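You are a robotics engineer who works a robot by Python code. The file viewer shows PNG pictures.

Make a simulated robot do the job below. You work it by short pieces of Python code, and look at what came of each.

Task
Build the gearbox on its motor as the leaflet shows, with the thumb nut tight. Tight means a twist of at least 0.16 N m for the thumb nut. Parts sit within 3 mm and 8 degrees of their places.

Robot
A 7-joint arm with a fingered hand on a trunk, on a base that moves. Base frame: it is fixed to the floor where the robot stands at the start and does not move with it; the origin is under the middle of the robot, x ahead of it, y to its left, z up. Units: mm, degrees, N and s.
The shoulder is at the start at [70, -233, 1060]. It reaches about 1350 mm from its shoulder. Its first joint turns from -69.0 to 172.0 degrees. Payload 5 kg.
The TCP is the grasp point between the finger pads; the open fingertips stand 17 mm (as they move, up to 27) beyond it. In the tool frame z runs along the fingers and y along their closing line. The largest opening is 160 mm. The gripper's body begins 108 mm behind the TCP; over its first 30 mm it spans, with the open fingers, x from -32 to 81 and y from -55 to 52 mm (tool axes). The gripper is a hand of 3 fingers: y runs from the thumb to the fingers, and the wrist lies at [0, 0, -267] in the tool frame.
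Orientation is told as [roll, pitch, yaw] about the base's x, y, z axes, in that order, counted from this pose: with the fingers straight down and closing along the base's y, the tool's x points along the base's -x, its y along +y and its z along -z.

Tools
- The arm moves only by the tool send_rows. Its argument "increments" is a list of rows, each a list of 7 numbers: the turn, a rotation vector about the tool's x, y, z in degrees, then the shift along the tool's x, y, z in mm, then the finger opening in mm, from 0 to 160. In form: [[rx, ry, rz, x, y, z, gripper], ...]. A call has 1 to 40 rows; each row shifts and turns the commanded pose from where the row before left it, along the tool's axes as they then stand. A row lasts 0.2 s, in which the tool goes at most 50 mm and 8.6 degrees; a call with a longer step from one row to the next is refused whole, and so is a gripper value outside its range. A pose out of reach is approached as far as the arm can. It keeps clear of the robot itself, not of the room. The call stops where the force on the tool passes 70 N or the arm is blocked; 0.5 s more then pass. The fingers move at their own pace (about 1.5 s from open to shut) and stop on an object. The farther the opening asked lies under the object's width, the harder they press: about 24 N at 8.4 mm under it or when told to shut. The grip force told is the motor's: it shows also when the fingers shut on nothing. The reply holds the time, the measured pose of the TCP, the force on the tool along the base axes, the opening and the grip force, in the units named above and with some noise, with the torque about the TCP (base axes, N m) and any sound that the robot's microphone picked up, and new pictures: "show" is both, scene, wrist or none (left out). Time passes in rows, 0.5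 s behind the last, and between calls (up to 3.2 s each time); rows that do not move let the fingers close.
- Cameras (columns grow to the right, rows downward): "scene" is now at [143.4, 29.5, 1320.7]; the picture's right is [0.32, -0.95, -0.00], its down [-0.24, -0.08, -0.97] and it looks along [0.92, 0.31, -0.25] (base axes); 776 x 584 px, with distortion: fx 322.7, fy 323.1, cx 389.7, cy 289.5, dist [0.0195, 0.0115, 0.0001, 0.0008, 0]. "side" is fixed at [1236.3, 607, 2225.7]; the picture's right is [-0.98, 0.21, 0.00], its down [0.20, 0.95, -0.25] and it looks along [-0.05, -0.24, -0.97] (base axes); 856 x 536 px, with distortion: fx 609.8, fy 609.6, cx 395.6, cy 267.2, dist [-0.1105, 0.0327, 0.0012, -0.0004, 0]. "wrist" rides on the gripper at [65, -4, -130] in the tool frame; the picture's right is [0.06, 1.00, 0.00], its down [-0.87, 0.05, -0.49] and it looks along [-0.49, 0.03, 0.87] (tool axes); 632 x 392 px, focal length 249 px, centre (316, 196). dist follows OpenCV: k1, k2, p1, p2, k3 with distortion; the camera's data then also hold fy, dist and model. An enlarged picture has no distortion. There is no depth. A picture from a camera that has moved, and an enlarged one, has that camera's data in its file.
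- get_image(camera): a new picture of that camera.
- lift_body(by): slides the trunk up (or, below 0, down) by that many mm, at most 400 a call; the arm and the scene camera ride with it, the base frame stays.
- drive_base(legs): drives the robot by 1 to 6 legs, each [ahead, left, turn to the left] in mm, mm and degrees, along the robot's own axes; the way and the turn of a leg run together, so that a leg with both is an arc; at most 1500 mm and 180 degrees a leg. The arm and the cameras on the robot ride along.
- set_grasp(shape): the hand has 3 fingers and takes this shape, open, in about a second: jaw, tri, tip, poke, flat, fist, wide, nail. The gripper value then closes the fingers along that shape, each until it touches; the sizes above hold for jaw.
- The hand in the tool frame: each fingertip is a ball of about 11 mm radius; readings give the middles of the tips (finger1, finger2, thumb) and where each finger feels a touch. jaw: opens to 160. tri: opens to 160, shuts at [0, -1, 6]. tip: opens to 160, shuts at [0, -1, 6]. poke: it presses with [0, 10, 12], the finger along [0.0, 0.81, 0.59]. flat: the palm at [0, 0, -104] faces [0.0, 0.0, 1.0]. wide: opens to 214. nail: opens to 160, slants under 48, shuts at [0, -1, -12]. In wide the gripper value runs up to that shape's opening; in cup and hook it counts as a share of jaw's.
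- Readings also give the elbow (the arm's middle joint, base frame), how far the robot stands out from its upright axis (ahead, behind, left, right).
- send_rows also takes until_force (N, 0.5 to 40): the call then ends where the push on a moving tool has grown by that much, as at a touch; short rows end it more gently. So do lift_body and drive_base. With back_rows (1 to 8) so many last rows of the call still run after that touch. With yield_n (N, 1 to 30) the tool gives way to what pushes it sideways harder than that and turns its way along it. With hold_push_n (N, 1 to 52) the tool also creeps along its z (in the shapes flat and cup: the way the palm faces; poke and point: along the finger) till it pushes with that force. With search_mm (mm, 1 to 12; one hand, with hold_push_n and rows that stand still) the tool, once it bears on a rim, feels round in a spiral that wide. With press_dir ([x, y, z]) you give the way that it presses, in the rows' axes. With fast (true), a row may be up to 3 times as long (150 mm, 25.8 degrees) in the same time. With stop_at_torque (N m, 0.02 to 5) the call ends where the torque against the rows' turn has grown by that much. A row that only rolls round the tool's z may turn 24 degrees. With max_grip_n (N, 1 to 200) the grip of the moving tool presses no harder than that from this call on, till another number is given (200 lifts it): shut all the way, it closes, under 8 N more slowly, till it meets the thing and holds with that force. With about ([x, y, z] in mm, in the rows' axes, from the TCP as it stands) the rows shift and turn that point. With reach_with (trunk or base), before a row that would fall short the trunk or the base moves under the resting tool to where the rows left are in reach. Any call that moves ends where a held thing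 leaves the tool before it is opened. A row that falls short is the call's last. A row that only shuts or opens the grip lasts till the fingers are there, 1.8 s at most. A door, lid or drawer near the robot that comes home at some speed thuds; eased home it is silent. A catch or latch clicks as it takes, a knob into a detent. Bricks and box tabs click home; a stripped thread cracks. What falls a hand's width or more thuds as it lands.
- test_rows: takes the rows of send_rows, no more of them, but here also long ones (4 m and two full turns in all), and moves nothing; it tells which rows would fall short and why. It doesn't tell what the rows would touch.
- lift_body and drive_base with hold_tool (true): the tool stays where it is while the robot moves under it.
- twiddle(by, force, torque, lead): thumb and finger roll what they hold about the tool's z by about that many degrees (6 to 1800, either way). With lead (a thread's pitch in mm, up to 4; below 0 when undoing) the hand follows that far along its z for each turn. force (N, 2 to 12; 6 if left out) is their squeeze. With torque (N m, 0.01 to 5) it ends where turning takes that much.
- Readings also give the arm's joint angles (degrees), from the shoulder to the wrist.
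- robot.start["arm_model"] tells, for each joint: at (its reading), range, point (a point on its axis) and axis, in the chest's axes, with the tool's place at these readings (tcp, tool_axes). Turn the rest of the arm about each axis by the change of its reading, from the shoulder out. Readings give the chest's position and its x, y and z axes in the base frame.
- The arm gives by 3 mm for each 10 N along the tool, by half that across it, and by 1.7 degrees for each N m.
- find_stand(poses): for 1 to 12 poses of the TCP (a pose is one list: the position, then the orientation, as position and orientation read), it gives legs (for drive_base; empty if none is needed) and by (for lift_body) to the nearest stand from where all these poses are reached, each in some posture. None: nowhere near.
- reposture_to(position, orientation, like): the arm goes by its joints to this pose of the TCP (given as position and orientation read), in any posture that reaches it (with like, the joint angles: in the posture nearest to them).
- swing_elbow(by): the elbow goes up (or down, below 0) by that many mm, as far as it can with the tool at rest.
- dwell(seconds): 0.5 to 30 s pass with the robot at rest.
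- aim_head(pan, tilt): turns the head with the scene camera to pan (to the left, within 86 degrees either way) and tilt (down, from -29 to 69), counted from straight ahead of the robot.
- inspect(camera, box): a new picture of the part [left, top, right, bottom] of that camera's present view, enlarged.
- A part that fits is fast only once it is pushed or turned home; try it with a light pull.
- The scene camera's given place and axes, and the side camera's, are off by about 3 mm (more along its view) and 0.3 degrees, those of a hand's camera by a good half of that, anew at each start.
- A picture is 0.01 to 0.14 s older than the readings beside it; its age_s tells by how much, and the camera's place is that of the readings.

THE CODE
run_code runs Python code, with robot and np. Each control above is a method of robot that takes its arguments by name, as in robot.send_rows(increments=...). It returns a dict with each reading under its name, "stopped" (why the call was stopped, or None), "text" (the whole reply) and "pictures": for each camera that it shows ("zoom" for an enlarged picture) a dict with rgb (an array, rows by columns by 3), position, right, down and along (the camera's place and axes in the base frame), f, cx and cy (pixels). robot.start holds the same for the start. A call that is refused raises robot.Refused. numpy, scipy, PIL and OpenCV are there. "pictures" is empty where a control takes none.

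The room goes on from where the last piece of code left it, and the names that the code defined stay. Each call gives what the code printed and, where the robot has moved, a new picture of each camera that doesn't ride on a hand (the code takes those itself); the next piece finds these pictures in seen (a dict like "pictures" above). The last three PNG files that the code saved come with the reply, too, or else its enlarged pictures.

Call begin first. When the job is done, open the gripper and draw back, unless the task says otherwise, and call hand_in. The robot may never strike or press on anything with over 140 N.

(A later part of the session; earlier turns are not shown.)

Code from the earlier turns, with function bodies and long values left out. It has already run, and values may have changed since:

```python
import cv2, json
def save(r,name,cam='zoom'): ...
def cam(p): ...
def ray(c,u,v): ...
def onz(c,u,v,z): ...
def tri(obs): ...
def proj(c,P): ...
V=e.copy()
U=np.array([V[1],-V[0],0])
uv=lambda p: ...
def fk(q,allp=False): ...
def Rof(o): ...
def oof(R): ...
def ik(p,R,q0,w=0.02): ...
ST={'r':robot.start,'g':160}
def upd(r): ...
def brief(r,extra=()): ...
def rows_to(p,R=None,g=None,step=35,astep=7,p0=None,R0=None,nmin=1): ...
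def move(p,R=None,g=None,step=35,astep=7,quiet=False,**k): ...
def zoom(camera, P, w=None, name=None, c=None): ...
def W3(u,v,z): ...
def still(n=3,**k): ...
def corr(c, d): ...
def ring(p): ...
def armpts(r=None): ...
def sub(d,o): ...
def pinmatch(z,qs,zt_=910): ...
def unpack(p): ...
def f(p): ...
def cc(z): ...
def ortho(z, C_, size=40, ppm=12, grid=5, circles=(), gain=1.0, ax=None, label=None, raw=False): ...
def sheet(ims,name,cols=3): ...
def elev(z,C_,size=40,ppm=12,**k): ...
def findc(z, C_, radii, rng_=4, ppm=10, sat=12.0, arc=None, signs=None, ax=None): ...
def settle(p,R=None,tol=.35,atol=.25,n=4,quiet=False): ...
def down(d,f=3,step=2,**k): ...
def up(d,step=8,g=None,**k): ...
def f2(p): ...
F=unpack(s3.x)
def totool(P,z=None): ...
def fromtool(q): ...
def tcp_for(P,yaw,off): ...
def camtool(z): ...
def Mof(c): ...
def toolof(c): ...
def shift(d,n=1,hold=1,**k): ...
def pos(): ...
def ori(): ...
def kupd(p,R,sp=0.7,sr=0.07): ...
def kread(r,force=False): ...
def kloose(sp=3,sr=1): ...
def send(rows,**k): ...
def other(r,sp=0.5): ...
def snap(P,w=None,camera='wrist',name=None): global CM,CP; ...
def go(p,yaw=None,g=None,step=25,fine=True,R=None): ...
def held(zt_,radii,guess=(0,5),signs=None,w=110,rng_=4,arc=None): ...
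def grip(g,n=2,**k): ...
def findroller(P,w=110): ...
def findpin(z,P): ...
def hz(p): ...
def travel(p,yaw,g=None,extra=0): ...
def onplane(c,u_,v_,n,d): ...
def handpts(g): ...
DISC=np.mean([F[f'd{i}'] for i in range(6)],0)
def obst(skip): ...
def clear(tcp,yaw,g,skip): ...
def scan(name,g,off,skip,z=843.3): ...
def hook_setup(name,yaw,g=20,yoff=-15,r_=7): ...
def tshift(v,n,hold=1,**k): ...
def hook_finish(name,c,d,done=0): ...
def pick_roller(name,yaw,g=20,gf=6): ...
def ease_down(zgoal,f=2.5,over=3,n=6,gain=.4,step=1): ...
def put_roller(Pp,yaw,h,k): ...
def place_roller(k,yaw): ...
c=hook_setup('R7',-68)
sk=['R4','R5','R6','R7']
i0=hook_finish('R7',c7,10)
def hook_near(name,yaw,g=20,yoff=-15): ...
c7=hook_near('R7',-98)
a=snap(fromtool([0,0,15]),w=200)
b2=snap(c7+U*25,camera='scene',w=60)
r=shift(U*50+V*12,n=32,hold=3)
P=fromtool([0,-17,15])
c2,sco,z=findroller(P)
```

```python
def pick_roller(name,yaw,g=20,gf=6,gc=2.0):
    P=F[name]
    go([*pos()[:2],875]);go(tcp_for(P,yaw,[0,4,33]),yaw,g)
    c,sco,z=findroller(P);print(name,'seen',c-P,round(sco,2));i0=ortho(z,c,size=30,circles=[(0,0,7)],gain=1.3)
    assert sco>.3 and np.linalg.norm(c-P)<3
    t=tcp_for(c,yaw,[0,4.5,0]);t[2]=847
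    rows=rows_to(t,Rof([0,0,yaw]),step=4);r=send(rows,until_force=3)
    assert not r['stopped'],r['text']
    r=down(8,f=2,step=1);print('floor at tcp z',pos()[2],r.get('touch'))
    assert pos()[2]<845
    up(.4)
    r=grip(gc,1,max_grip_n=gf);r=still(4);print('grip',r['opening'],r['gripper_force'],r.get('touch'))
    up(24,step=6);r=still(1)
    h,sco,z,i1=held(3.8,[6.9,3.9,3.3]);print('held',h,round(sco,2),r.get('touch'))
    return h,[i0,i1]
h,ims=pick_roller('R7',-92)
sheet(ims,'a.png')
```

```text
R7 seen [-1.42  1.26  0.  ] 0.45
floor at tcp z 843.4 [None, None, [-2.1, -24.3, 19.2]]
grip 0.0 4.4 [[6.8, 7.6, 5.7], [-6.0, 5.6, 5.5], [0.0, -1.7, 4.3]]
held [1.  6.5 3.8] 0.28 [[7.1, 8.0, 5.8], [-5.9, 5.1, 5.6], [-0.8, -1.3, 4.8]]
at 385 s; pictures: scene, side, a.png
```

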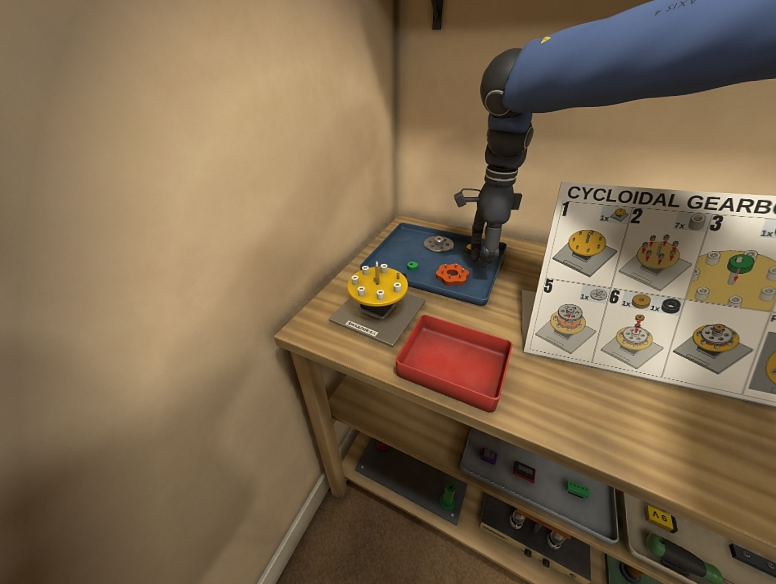

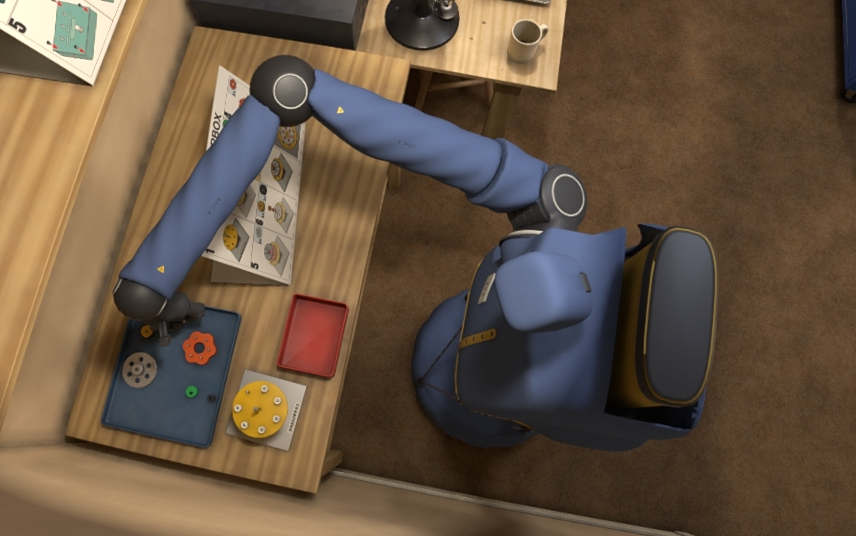

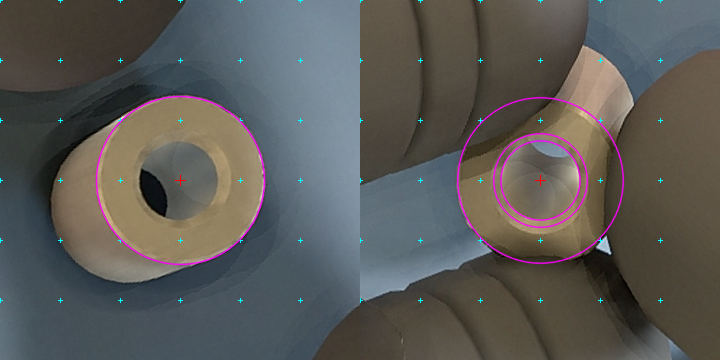

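```python
ok,ims=place_roller('p5',-55)
sheet(ims,'a.png',4)
if ok:
    sv=[]
    for yaw,off in [(-23,[62,-4]),(60,[50,-4]),(60,[0,0])]:
        t=tcp_for(F['shaft'],yaw,[off[0],off[1],0]);t[2]=975
        go([*pos()[:2],975],fine=False,g=50);go(t,yaw,g=50)
        z=snap(F['shaft']-[0,0,12],w=80);sv.append(z)
    sheet([ortho(z,F['shaft']-[0,0,11.5],size=20,ppm=28,grid=2,gain=1.5) for z in sv]+[z['rgb'] for z in sv],'b.png',3)
```

```text
held [0.7 7.4 3.8] 0.28
p5 [-0.52 -0.59  0.  ] 0.59
went down 16.1 tcp z 915.1 [2.8, 0.3, -0.1] True
[1.63, 0.1, 1.2] [[7.8, 8.5, 8.2], [-7.7, 7.3, 4.2], [-0.8, 1.4, 4.1]]
held [0.5 8.8 3.8]
seated roller [-0.46 -0.57  0.  ] 0.46
at 409 s; pictures: scene, side, a.png, b.png
```

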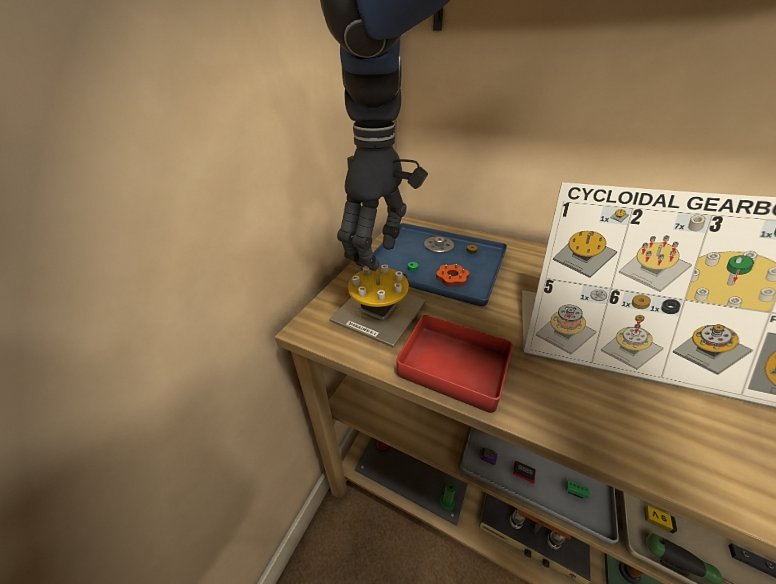

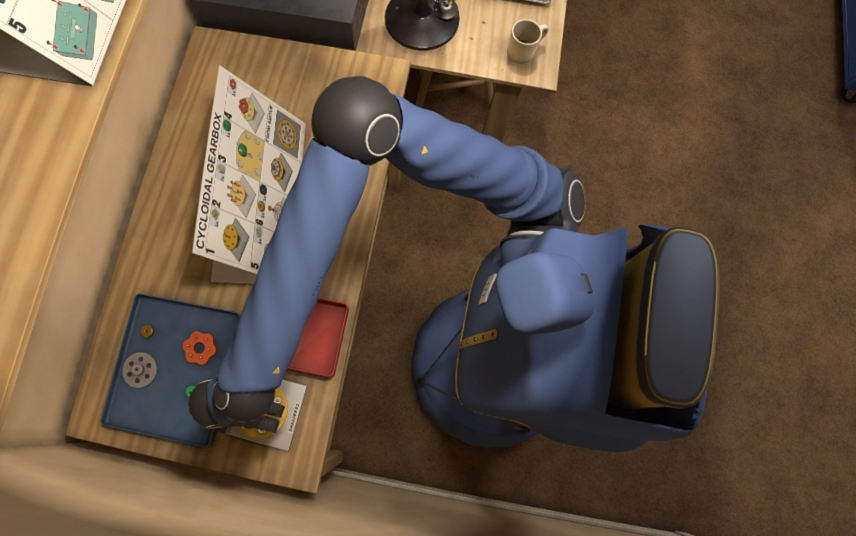

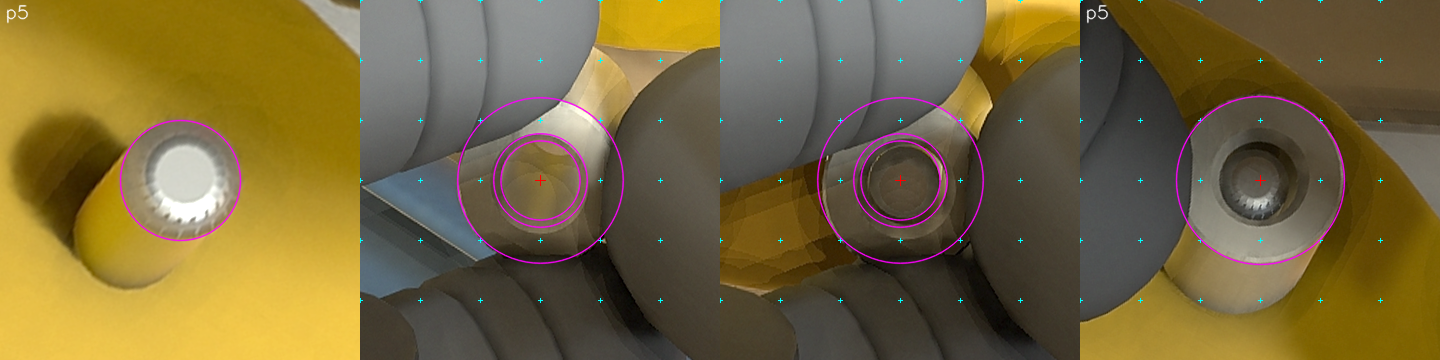

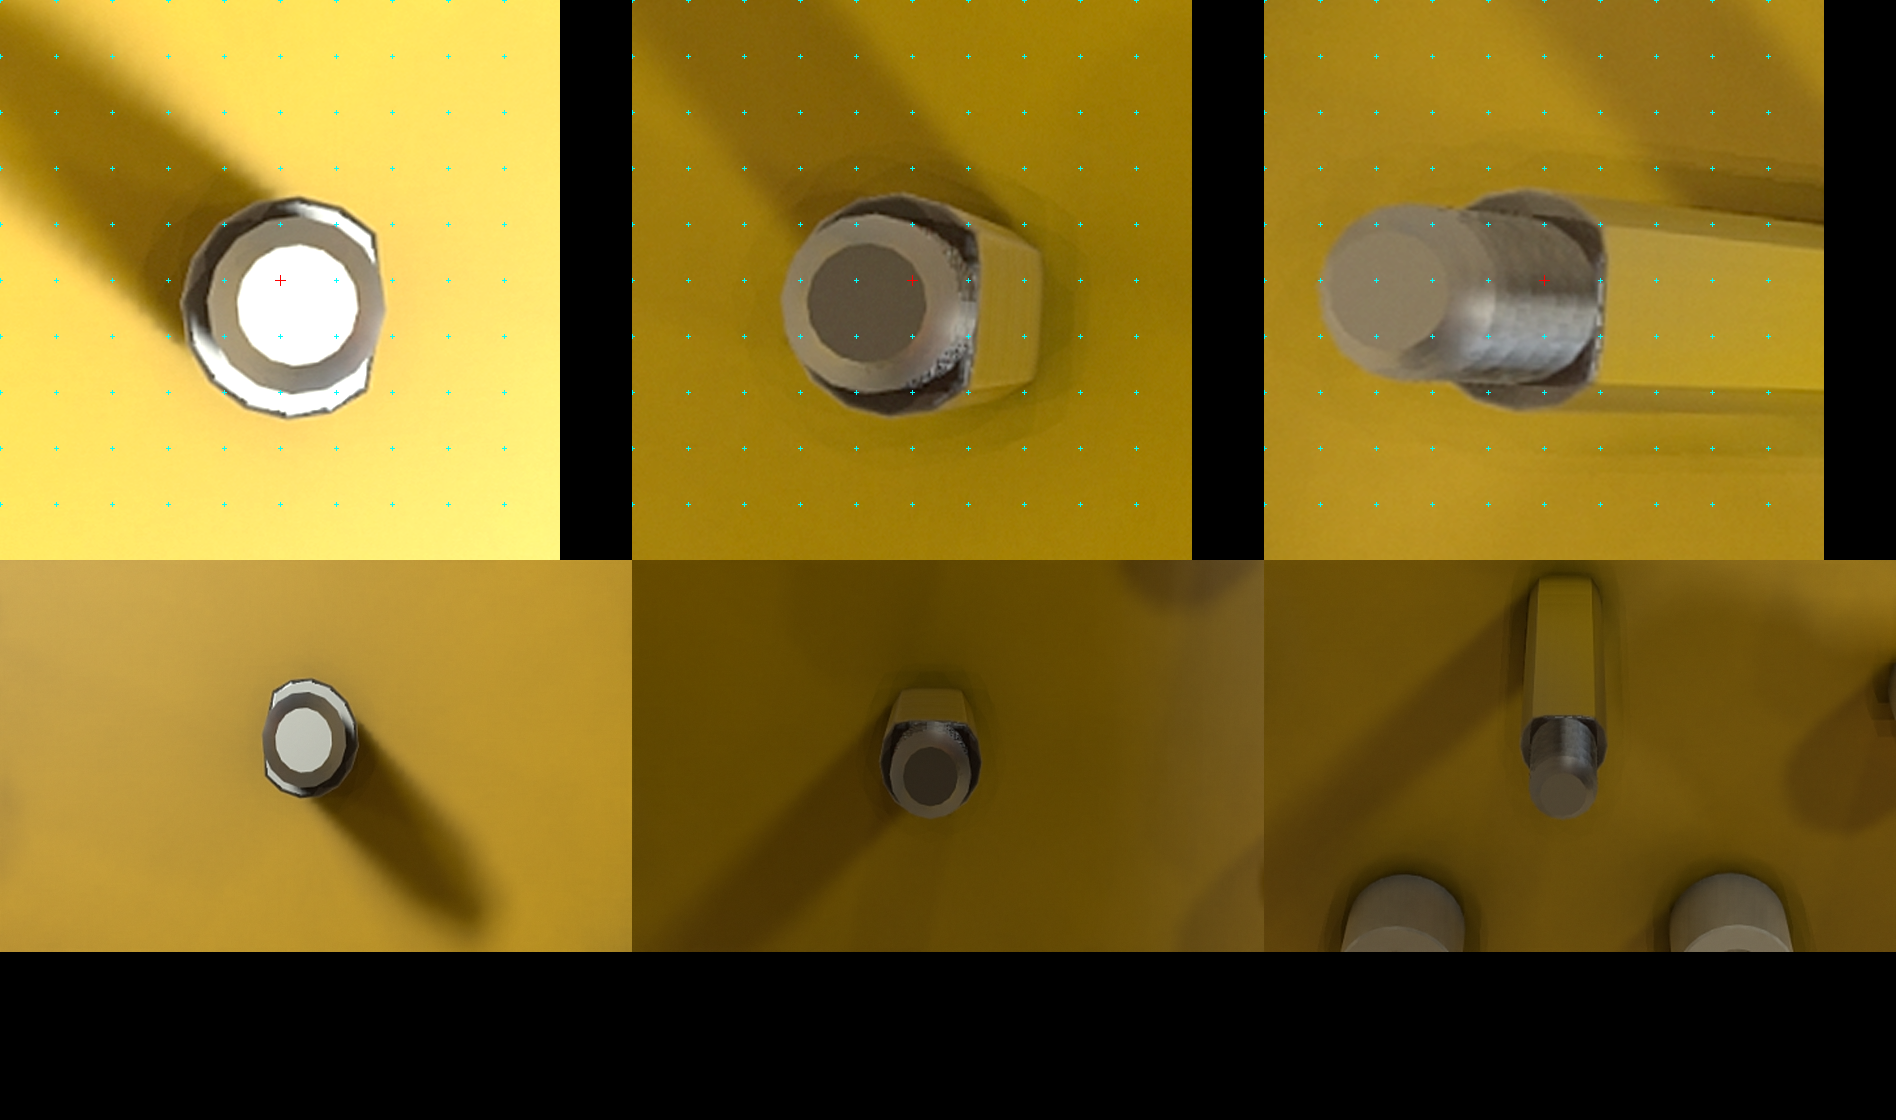

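```python
SH=F['shaft'].copy();PL=896.6;FLAT=243.5
def dirv(a): return np.array([np.cos(np.radians(a)),np.sin(np.radians(a)),0])
def clear_m(tcp,yaw,g,shaft=False):
    P=tcp+handpts(g)@Rof([0,0,yaw]).T;out={}
    for k in range(7):
        c=F[f'p{k}'];d=np.maximum(np.linalg.norm(P[:,:2]-c[:2],axis=1)-7,0);out[k]=np.hypot(d,np.maximum(P[:,2]-910.7,0)).min()-11
    return round(float(min(out.values())),1)
CAMC=SH+3*dirv(FLAT)
for yaw in range(-70,70,5):
    t=tcp_for(CAMC,yaw,[0,2,0]);t[2]=915
    t2=tcp_for(F['cam'],yaw+15,[0,2,0]);t2[2]=843.3
    print(yaw,clear_m(t,yaw,17),clear_m(t,yaw,25),clear(t2,yaw+15,30,sk+['cam']))
travel(tcp_for(F['cam'],-10,[55,-4,34]),-10,g=34)
z=snap(F['cam'],w=80)
c,sco=findc(z,F['cam']-[0,0,.7],[13],rng_=3);print(c-F['cam'],sco)
sheet([ortho(z,F['cam'],size=32,ppm=28,grid=2,gain=1.3)],'a.png')
```

```text
-70 -1.0 -3.4 (np.float64(24.1), 'disc')
-65 -0.8 -2.7 (np.float64(21.7), 'disc')
-60 -0.0 -1.6 (np.float64(19.6), 'disc')
-55 1.2 -0.1 (np.float64(17.8), 'disc')
-50 2.6 0.9 (np.float64(16.4), 'disc')
-45 1.0 -1.2 (np.float64(15.4), 'disc')
-40 -0.3 -2.9 (np.float64(14.7), 'disc')
-35 -1.3 -4.2 (np.float64(14.4), 'disc')
-30 -1.9 -5.0 (np.float64(14.5), 'disc')
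-25 -2.0 -5.1 (np.float64(12.5), 'spacer')
-20 -1.6 -4.6 (np.float64(10.3), 'spacer')
-15 -0.8 -3.5 (np.float64(8.3), 'spacer')
-10 0.4 -1.9 (np.float64(6.4), 'spacer')
-5 2.0 0.0 (np.float64(4.8), 'spacer')
0 1.8 0.6 (np.float64(3.1), 'spacer')
5 0.4 -1.1 (np.float64(1.8), 'spacer')
10 -0.5 -2.3 (np.float64(0.9), 'spacer')
15 -1.0 -3.2 (np.float64(0.3), 'spacer')
20 -0.9 -3.5 (np.float64(0.1), 'spacer')
25 -1.0 -4.0 (np.float64(0.5), 'spacer')
30 -1.0 -4.1 (np.float64(1.3), 'spacer')
35 -0.6 -3.5 (np.float64(2.5), 'spacer')
40 0.2 -2.4 (np.float64(4.0), 'spacer')
45 1.5 -0.8 (np.float64(5.9), 'spacer')
50 0.1 -0.6 (np.float64(4.9), 'spacer')
55 -1.2 -2.6 (np.float64(3.2), 'spacer')
60 -2.2 -4.1 (np.float64(1.9), 'spacer')
65 -2.8 -5.0 (np.float64(0.8), 'spacer')
[-0.83 -0.41 -0.7 ] 0.5732599210006378
at 414 s; pictures: scene, side, a.png
```

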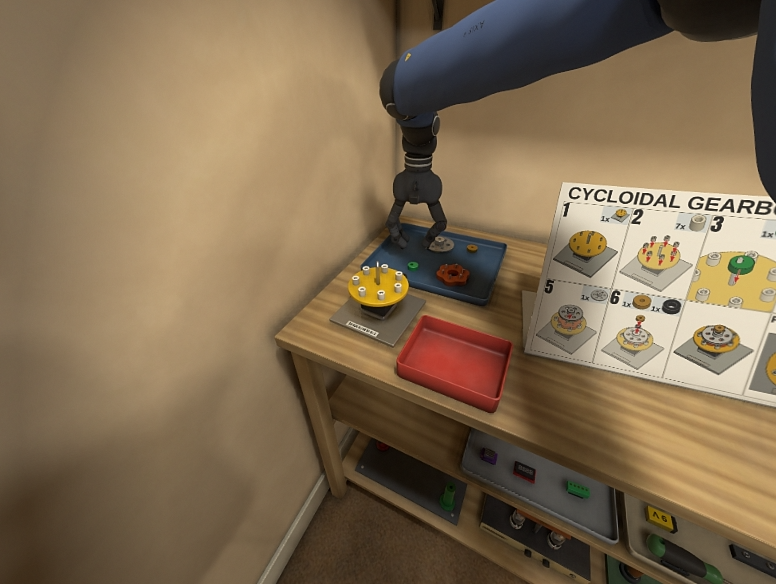

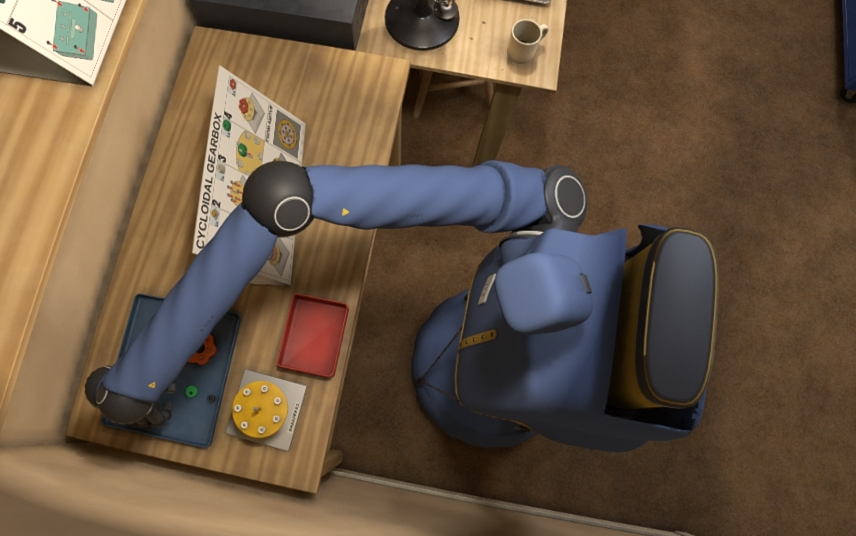

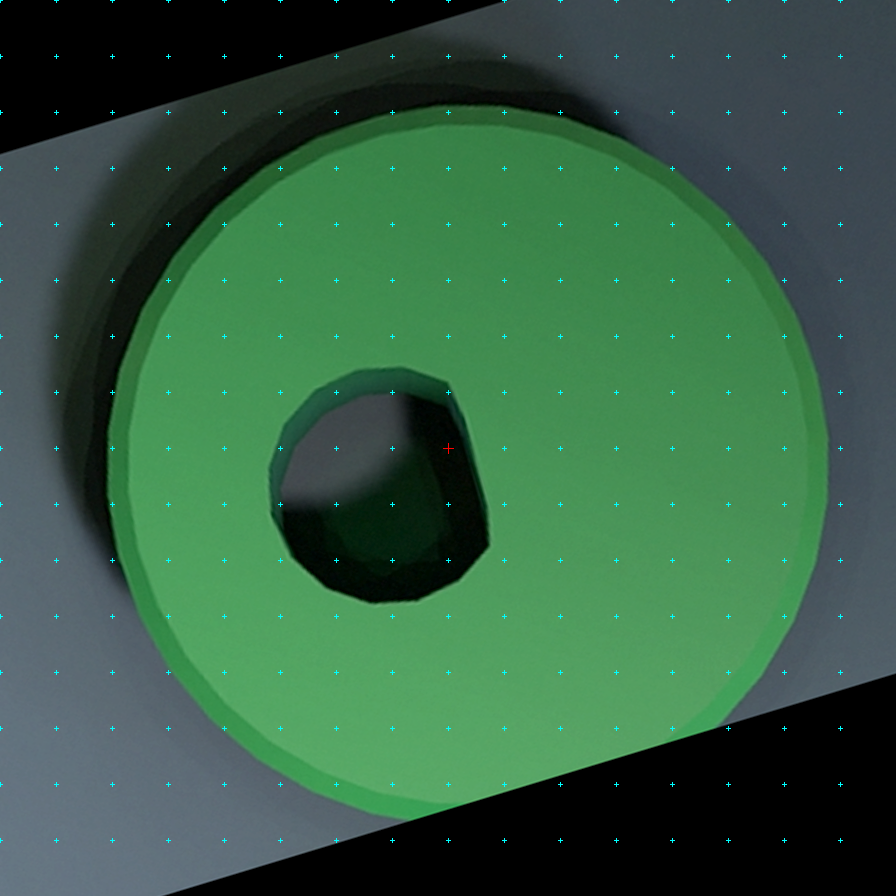

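```python
def gradimg(z,C_,size,ppm,ax):
    im=ortho(z,C_,size,ppm,raw=True,ax=ax).astype(np.float32);im=np.log(im+12)*60
    im=cv2.GaussianBlur(im,(0,0),1.3)
    return cv2.Sobel(im,cv2.CV_32F,1,0)/8*ppm,cv2.Sobel(im,cv2.CV_32F,0,1)/8*ppm
def fitshape(z,C_,pts,nrm,ang0,dang=10,rng_=3,ppm=12,sat=30,astep=1.,wts=None):
    # pts,nrm: outline in the part's own xy; returns centre (3D), world angle, score
    ex,ey=np.array([1.,0,0]),np.array([0,1.,0])
    size=2*(np.abs(pts).max()*1.45+rng_+2);gx,gy=gradimg(z,C_,size,ppm,(ex,ey));n=gx.shape[0]
    wts=np.ones(len(pts)) if wts is None else wts
    def score(xs,ys,a):
        c_,s_=np.cos(np.radians(a)),np.sin(np.radians(a));Rm=np.array([[c_,-s_],[s_,c_]]);P=pts@Rm.T;N=nrm@Rm.T
        mx=((xs[:,None]+P[None,:,0])*ppm+(n-1)/2).astype(np.float32);my=((ys[:,None]+P[None,:,1])*ppm+(n-1)/2).astype(np.float32)
        a1=cv2.remap(gx,mx,my,cv2.INTER_LINEAR);a2=cv2.remap(gy,mx,my,cv2.INTER_LINEAR)
        g=np.linalg.norm(a1*N[None,:,0,None]+a2*N[None,:,1,None],axis=2)/1.7;h=np.linalg.norm(-a1*N[None,:,1,None]+a2*N[None,:,0,None],axis=2)/1.7
        g=np.maximum(g-h,0);return (g/(g+sat))@wts/wts.sum()
    best=(-1,0,0,ang0)
    for (rr,st,da,sa) in [(rng_,.2,dang,astep),(.3,.05,astep*1.5,astep/5)]:
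        t=np.arange(-rr,rr+1e-6,st);X,Y=np.meshgrid(t+best[1],t+best[2]);X=X.ravel();Y=Y.ravel();a0=best[3]
        for a in np.arange(a0-da,a0+da+1e-6,sa):
            s_=score(X,Y,a);i=s_.argmax()
            if s_[i]>best[0]: best=(s_[i],X[i],Y[i],a)
    return np.asarray(C_,float)+[best[1],best[2],0],best[3],best[0]
def circ(r_,n=36,c=(0,0),a0=0,a1=360):
    a=np.radians(np.linspace(a0,a1,n,endpoint=(a1-a0)<360));N=np.c_[np.cos(a),np.sin(a)];return np.array(c)+r_*N,N
def cat(*a): return np.vstack([x[0] for x in a]),np.vstack([x[1] for x in a])
CAMSH=cat(circ(4.17,30,a0=45,a1=315),(np.c_[np.full(12,3.2),np.linspace(-2,2,12)],np.tile([1.,0],(12,1))),circ(12.2,48,c=(3,0)))
def overlay(z,C_,ang,shape,size,ppm,gain=1.3,grid=0,label=None):
    im=ortho(z,C_,size,ppm,grid=grid,gain=gain,label=label);n=im.shape[0]
    P=shape[0][:,:1]*dirv(ang)+shape[0][:,1:]*dirv(ang+90)
    for p in P: cv2.circle(im,(int((n/2-p@V*ppm)*16),int((n/2-p@U*ppm)*16)),24,(255,0,255),-1,cv2.LINE_AA,4)
    return im
hc,ang,sco=fitshape(z,F['cam']-3*dirv(261),*CAMSH,261);print(hc,ang,sco)
i0=overlay(z,hc,ang,CAMSH,36,14)
yaw=-33
go(tcp_for(F['cam'],yaw,[0,2,32]),yaw,g=32)
z=snap(F['cam'],w=110);hc,ang,sco=fitshape(z,F['cam']-3*dirv(261),*CAMSH,261);print(hc,ang,sco)
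i1=overlay(z,hc,ang,CAMSH,36,14)
c=hc+3*dirv(ang);print(c-F['cam'])
t=tcp_for(c,yaw,[0,2.5,0]);t[2]=847
r=send(rows_to(t,Rof([0,0,yaw]),step=4),until_force=3);assert not r['stopped']
r=down(8,f=2,step=1);print('floor at tcp z',pos()[2],r.get('touch'));up(.4)
zg=pos()[2]
r=grip(10,1,max_grip_n=7);r=still(5);print('grip',r['opening'],r['gripper_force'],r.get('touch'))
up(24,step=6);r=still(2);print(r['opening'],r['gripper_force'],r.get('touch'),r['fingertips'])
ZC=6.3
z=snap(fromtool([0,3,ZC]),w=110);hc2,ang2,sco=fitshape(z,fromtool([0,3,ZC])-3*dirv(ang),*CAMSH,ang,dang=15);print(totool(hc2),ang2,sco)
sheet([i0,i1,overlay(z,hc2,ang2,CAMSH,36,14)],'a.png')
```

```text
[1677.83  455.63  837.73] 261.4999999999999 0.6731880239165259
[1677.83  455.78  837.73] 260.89999999999986 0.6151946466627807
[-0.86 -0.25  0.  ]
floor at tcp z 842.9 [None, [-16.0, 25.5, 18.1], None]
grip 16.9 6.4 [[9.2, 9.7, 7.3], [-8.8, 11.1, 6.8], [-1.9, -11.8, 7.7]]
17.3 7.0 [[8.8, 9.5, 6.4], [-9.5, 10.6, 6.8], [-1.3, -11.7, 8.4]] [[14.9, 16.2, 6.1], [-15.0, 16.6, 6.1], [-0.3, -21.4, 4.0]]
[0.03 3.83 6.3 ] 262.39999999999975 0.5818503345392179
at 423 s; pictures: scene, side, a.png
```

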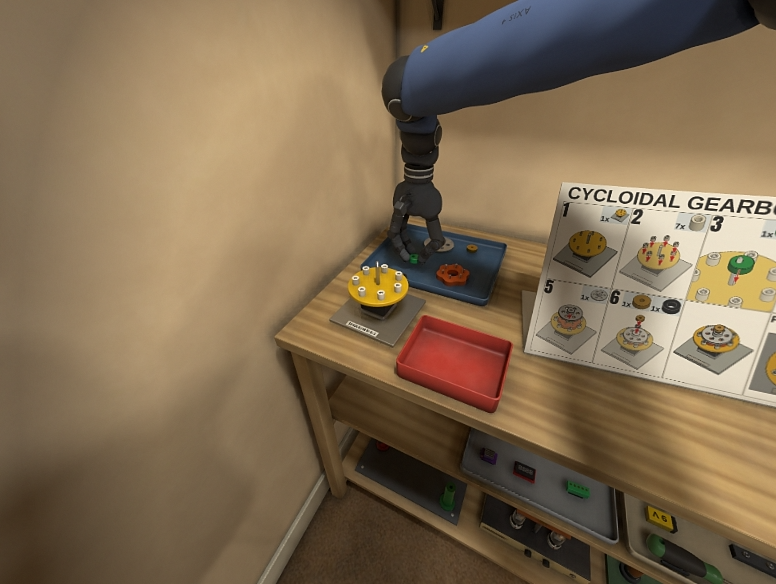

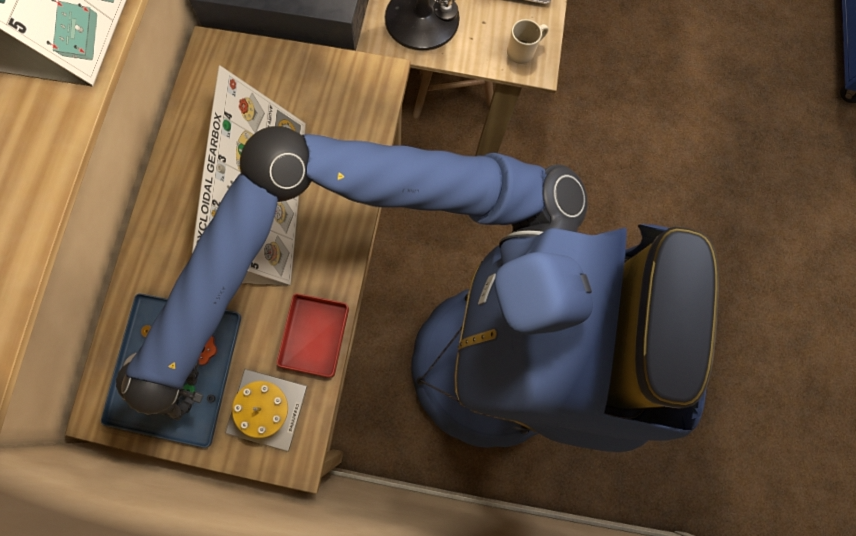

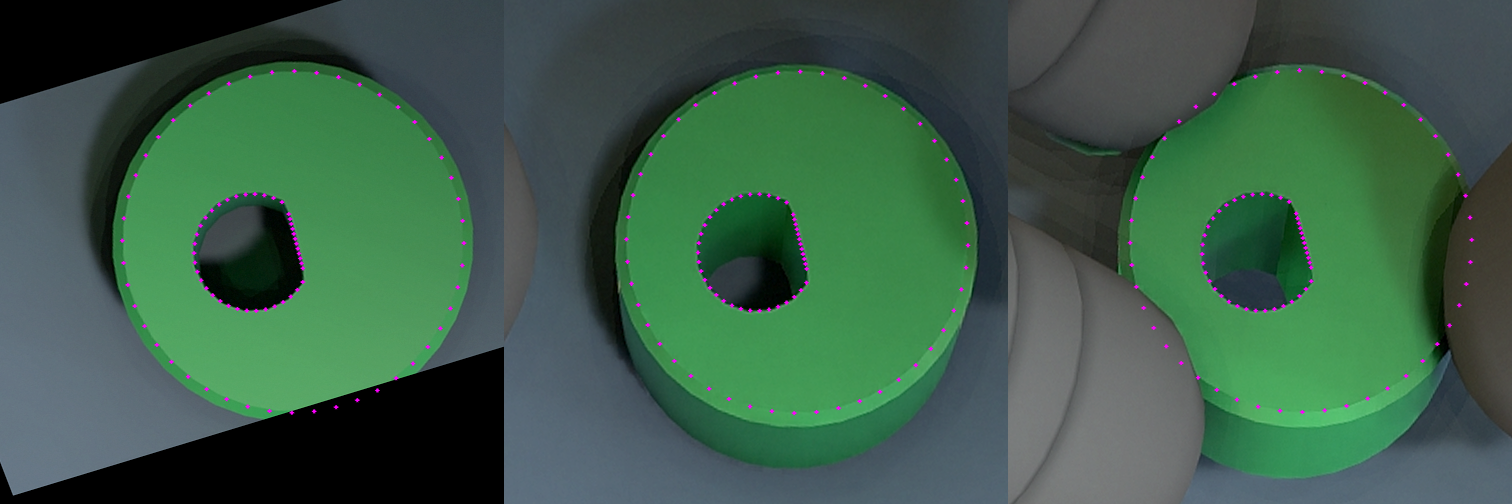

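```python
def yawnow(): return oof(ori())[2]
def heldcam(a_guess):
    z=snap(fromtool([0,3,ZC]),w=110);hc2,ang2,sco=fitshape(z,fromtool([0,3.8,ZC]),*CAMSH,a_guess,dang=8);return totool(hc2),ang2,sco,overlay(z,hc2,ang2,CAMSH,36,14)
yaw=-33+(FLAT-ang2)
t=tcp_for(SH,yaw,[26,-12,26]);travel(t,yaw)
h,a_,sco,i0=heldcam(FLAT);print('cam',h,a_,sco)
z=snap(SH,w=90);cs,sco=findpin(z,SH);print(cs-SH,sco);i1=ortho(z,cs-[0,0,1.2],size=18,ppm=28,grid=0,circles=[(0,0,3)],gain=1.4)
yaw=yaw+(FLAT-a_);print(yaw)
tg=tcp_for(cs,yaw,[h[0],h[1],18.3+2.5]);go(tg+[0,0,5],yaw,fine=False);go(tg,yaw)
b=snap(SH,camera='scene',w=50)
z0=pos()[2]
r=down(22,f=2.5,step=1);print('went down',z0-pos()[2],pos()[2],r['stopped']);r=still(3);print(r['mean force'],r['torque'])
h,a_,sco,i2=heldcam(FLAT);print('cam',h,a_,sco)
b2=snap(SH,camera='scene',w=50)
sheet([i0,i1,i2],'a.png');sheet([b['rgb'],b2['rgb']],'b.png')
```

```text
cam [0.07 3.79 6.3 ] 244.19999999999987 0.4676073772573693
[0.42 1.   0.  ] 0.5126483401054593
-52.599999999999625
went down 15.215589169923646 956.4 stopped in row 18: the force on the tool changed by as much as was asked; the commanded pose now lies on the row's line, as far along as the tool got
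[-0.31, -0.37, -0.63] [-0.01, 0.04, 0.0]
cam [0.31 3.47 6.3 ] 243.9999999999999 0.48322143697678094
at 434 s; pictures: scene, side, a.png, b.png
```

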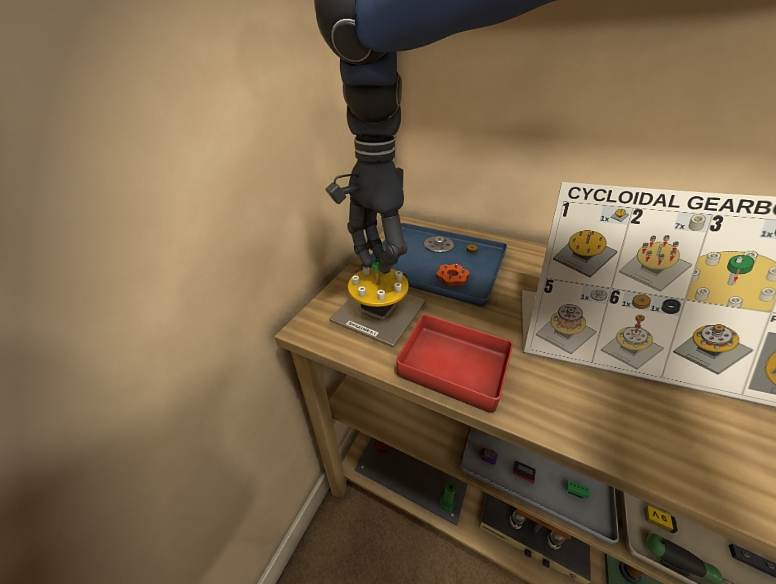

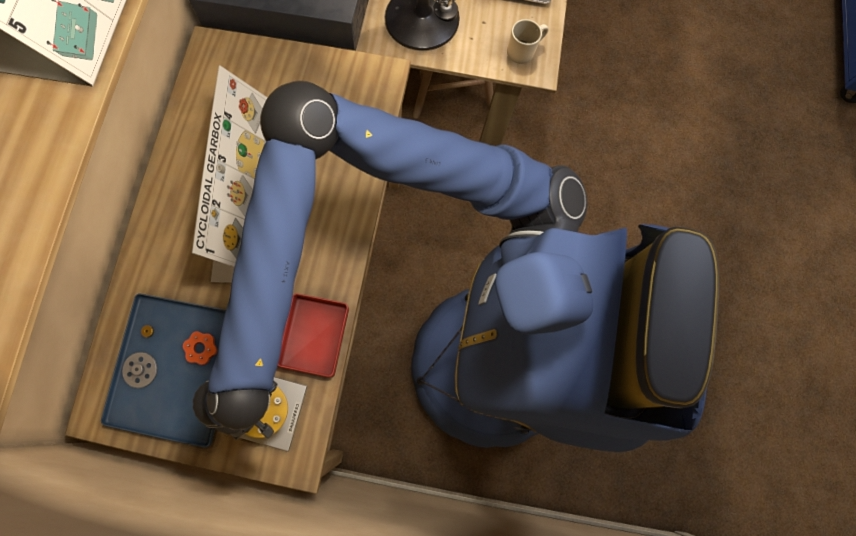

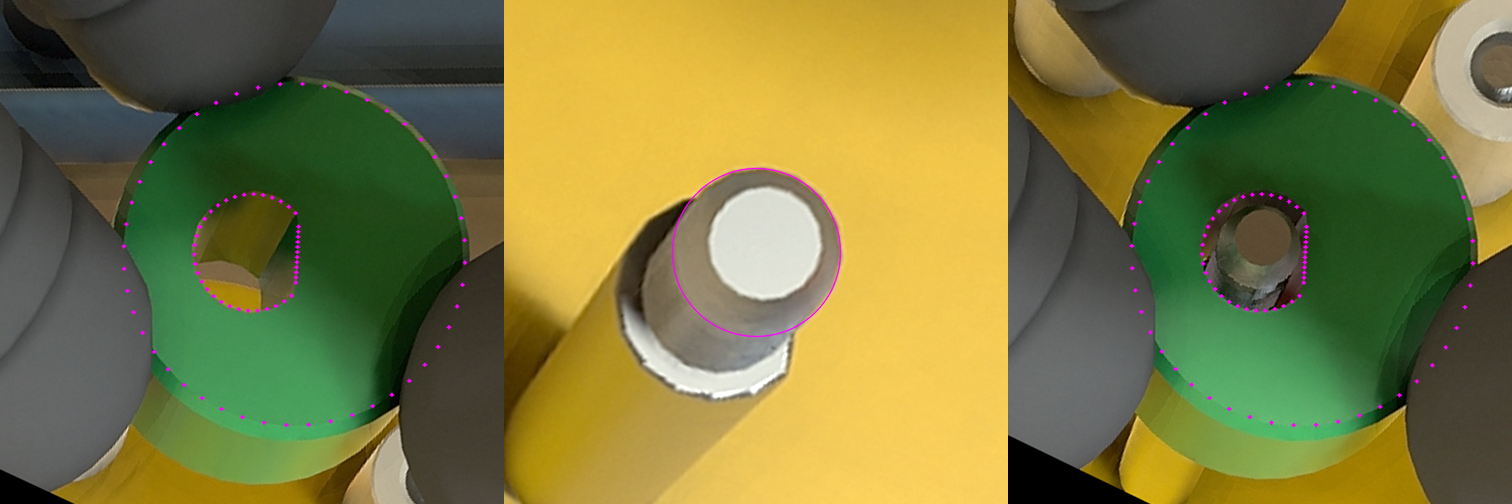

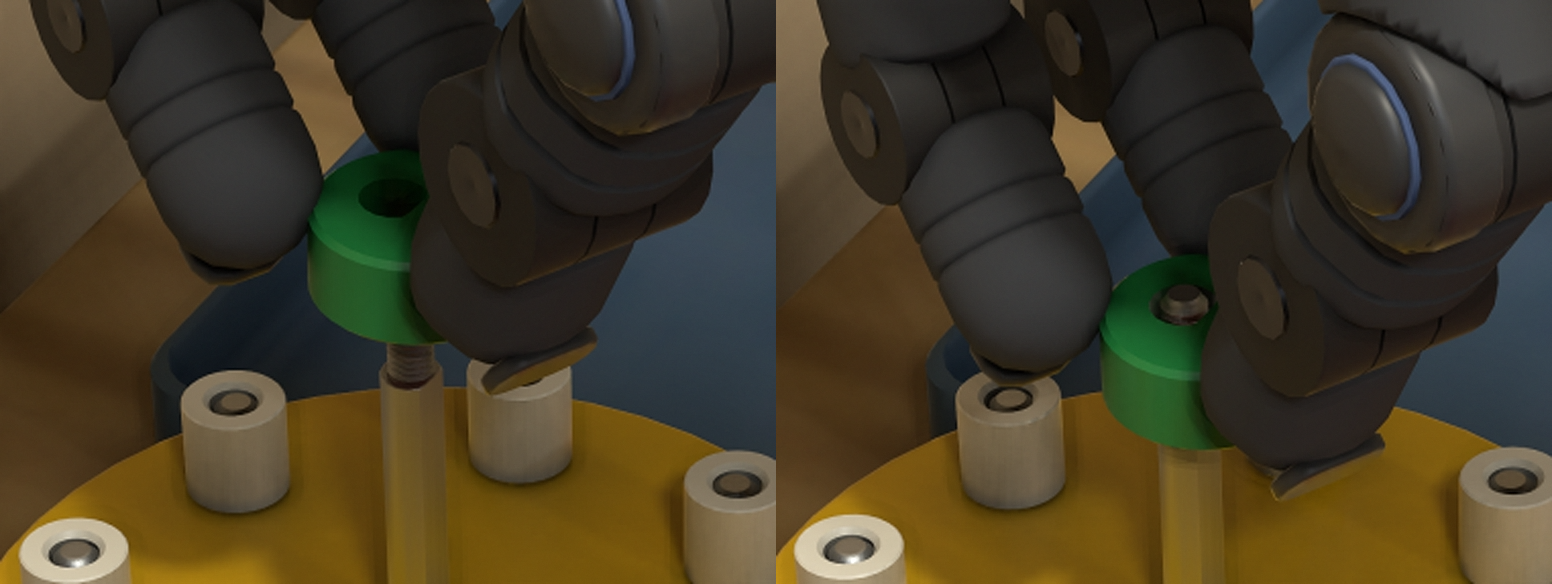

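```python
shift(U*0.7+[0,0,1.0])
z0=pos()[2]
r=down(8,f=2.5,step=.7);print('went down',z0-pos()[2],pos()[2],r['stopped']);r=still(3);print(r['mean force'],r['torque'])
h,a_,sco,i2=heldcam(FLAT);print('cam',h,a_,sco)
b2=snap(SH,camera='scene',w=50)
sheet([i2,b2['rgb']],'a.png')
```

```text
went down -0.04943481656573567 957.4 stopped in row 3: the force on the tool changed by as much as was asked; the commanded pose now lies on the row's line, as far along as the tool got
[-1.91, -2.25, 1.98] [0.0, 0.0, 0.0]
cam [0.71 3.78 6.3 ] 246.5999999999999 0.353245368974139
at 437 s; pictures: scene, side, a.png
```

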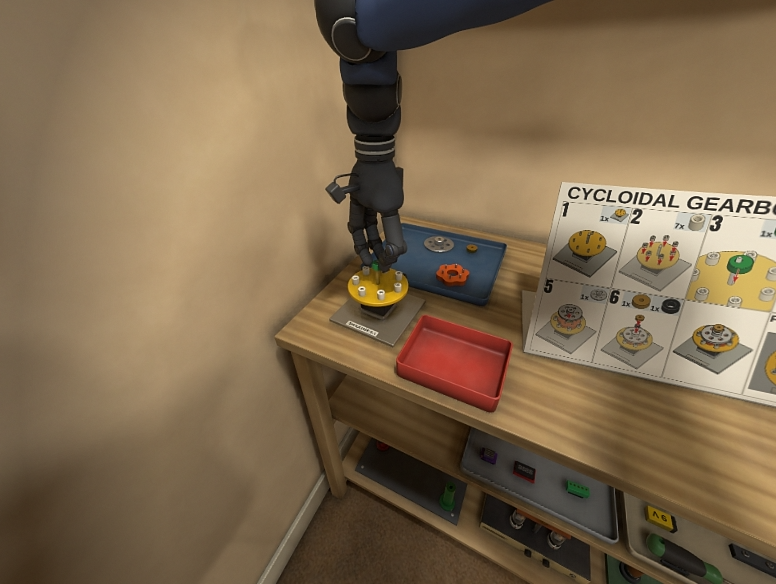

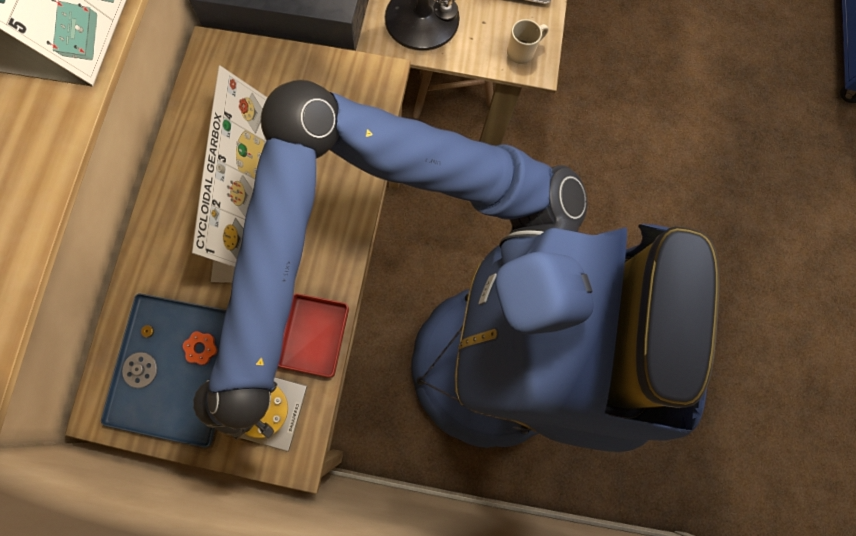

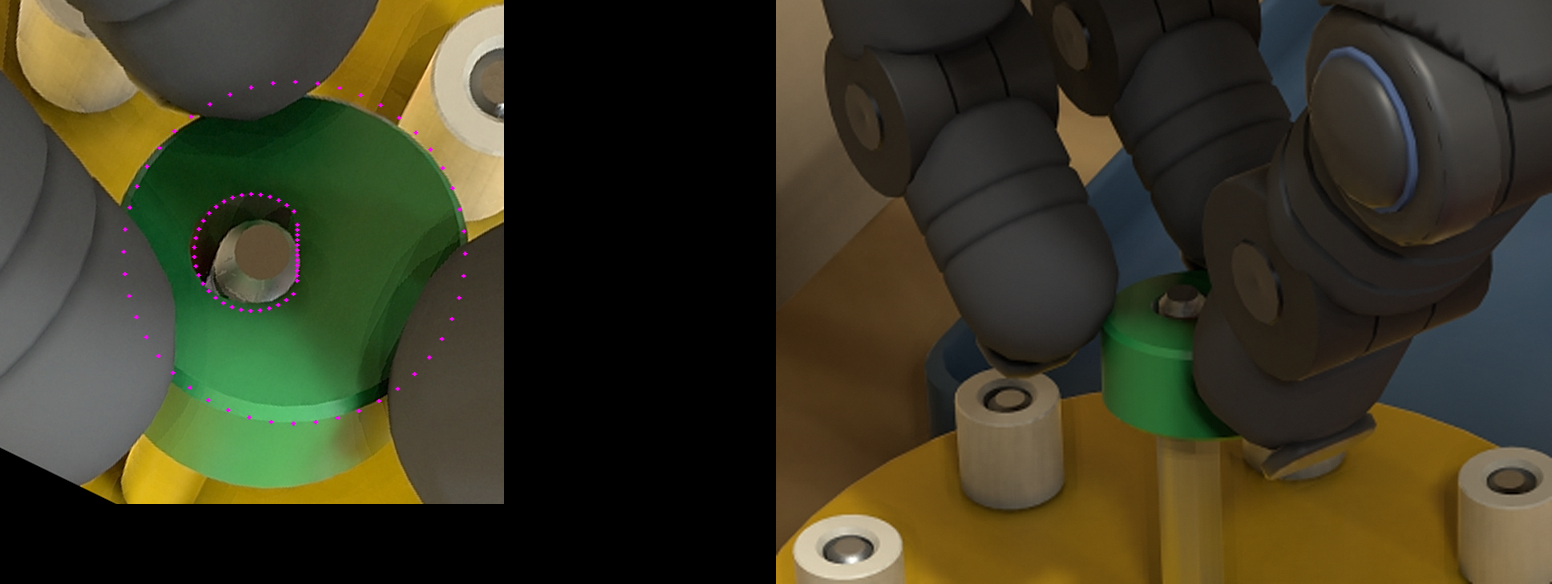

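```python
r=grip(30,3);brief(r,['touch']);print(r['text'].split('\n')[-1])
z=snap(SH-[0,0,10],w=130);b2=snap(SH-[0,0,15],camera='scene',w=60)
sheet([ortho(z,SH,size=50,ppm=12,gain=1.3),b2['rgb']],'a.png')
```

```text
time_s=438.1 | position=[1515.5, 523.7, 957.1] | orientation=[0.4, 0.0, -52.7] | contact_force=[-0.4, 0.0, 0.4] | torque=[0.01, 0.01, 0.0] | opening=31.8 | gripper_force=0.1 | stopped=None | touch=None
head pan, tilt: [26.1, 38.0]
at 438 s; pictures: scene, side, a.png
```

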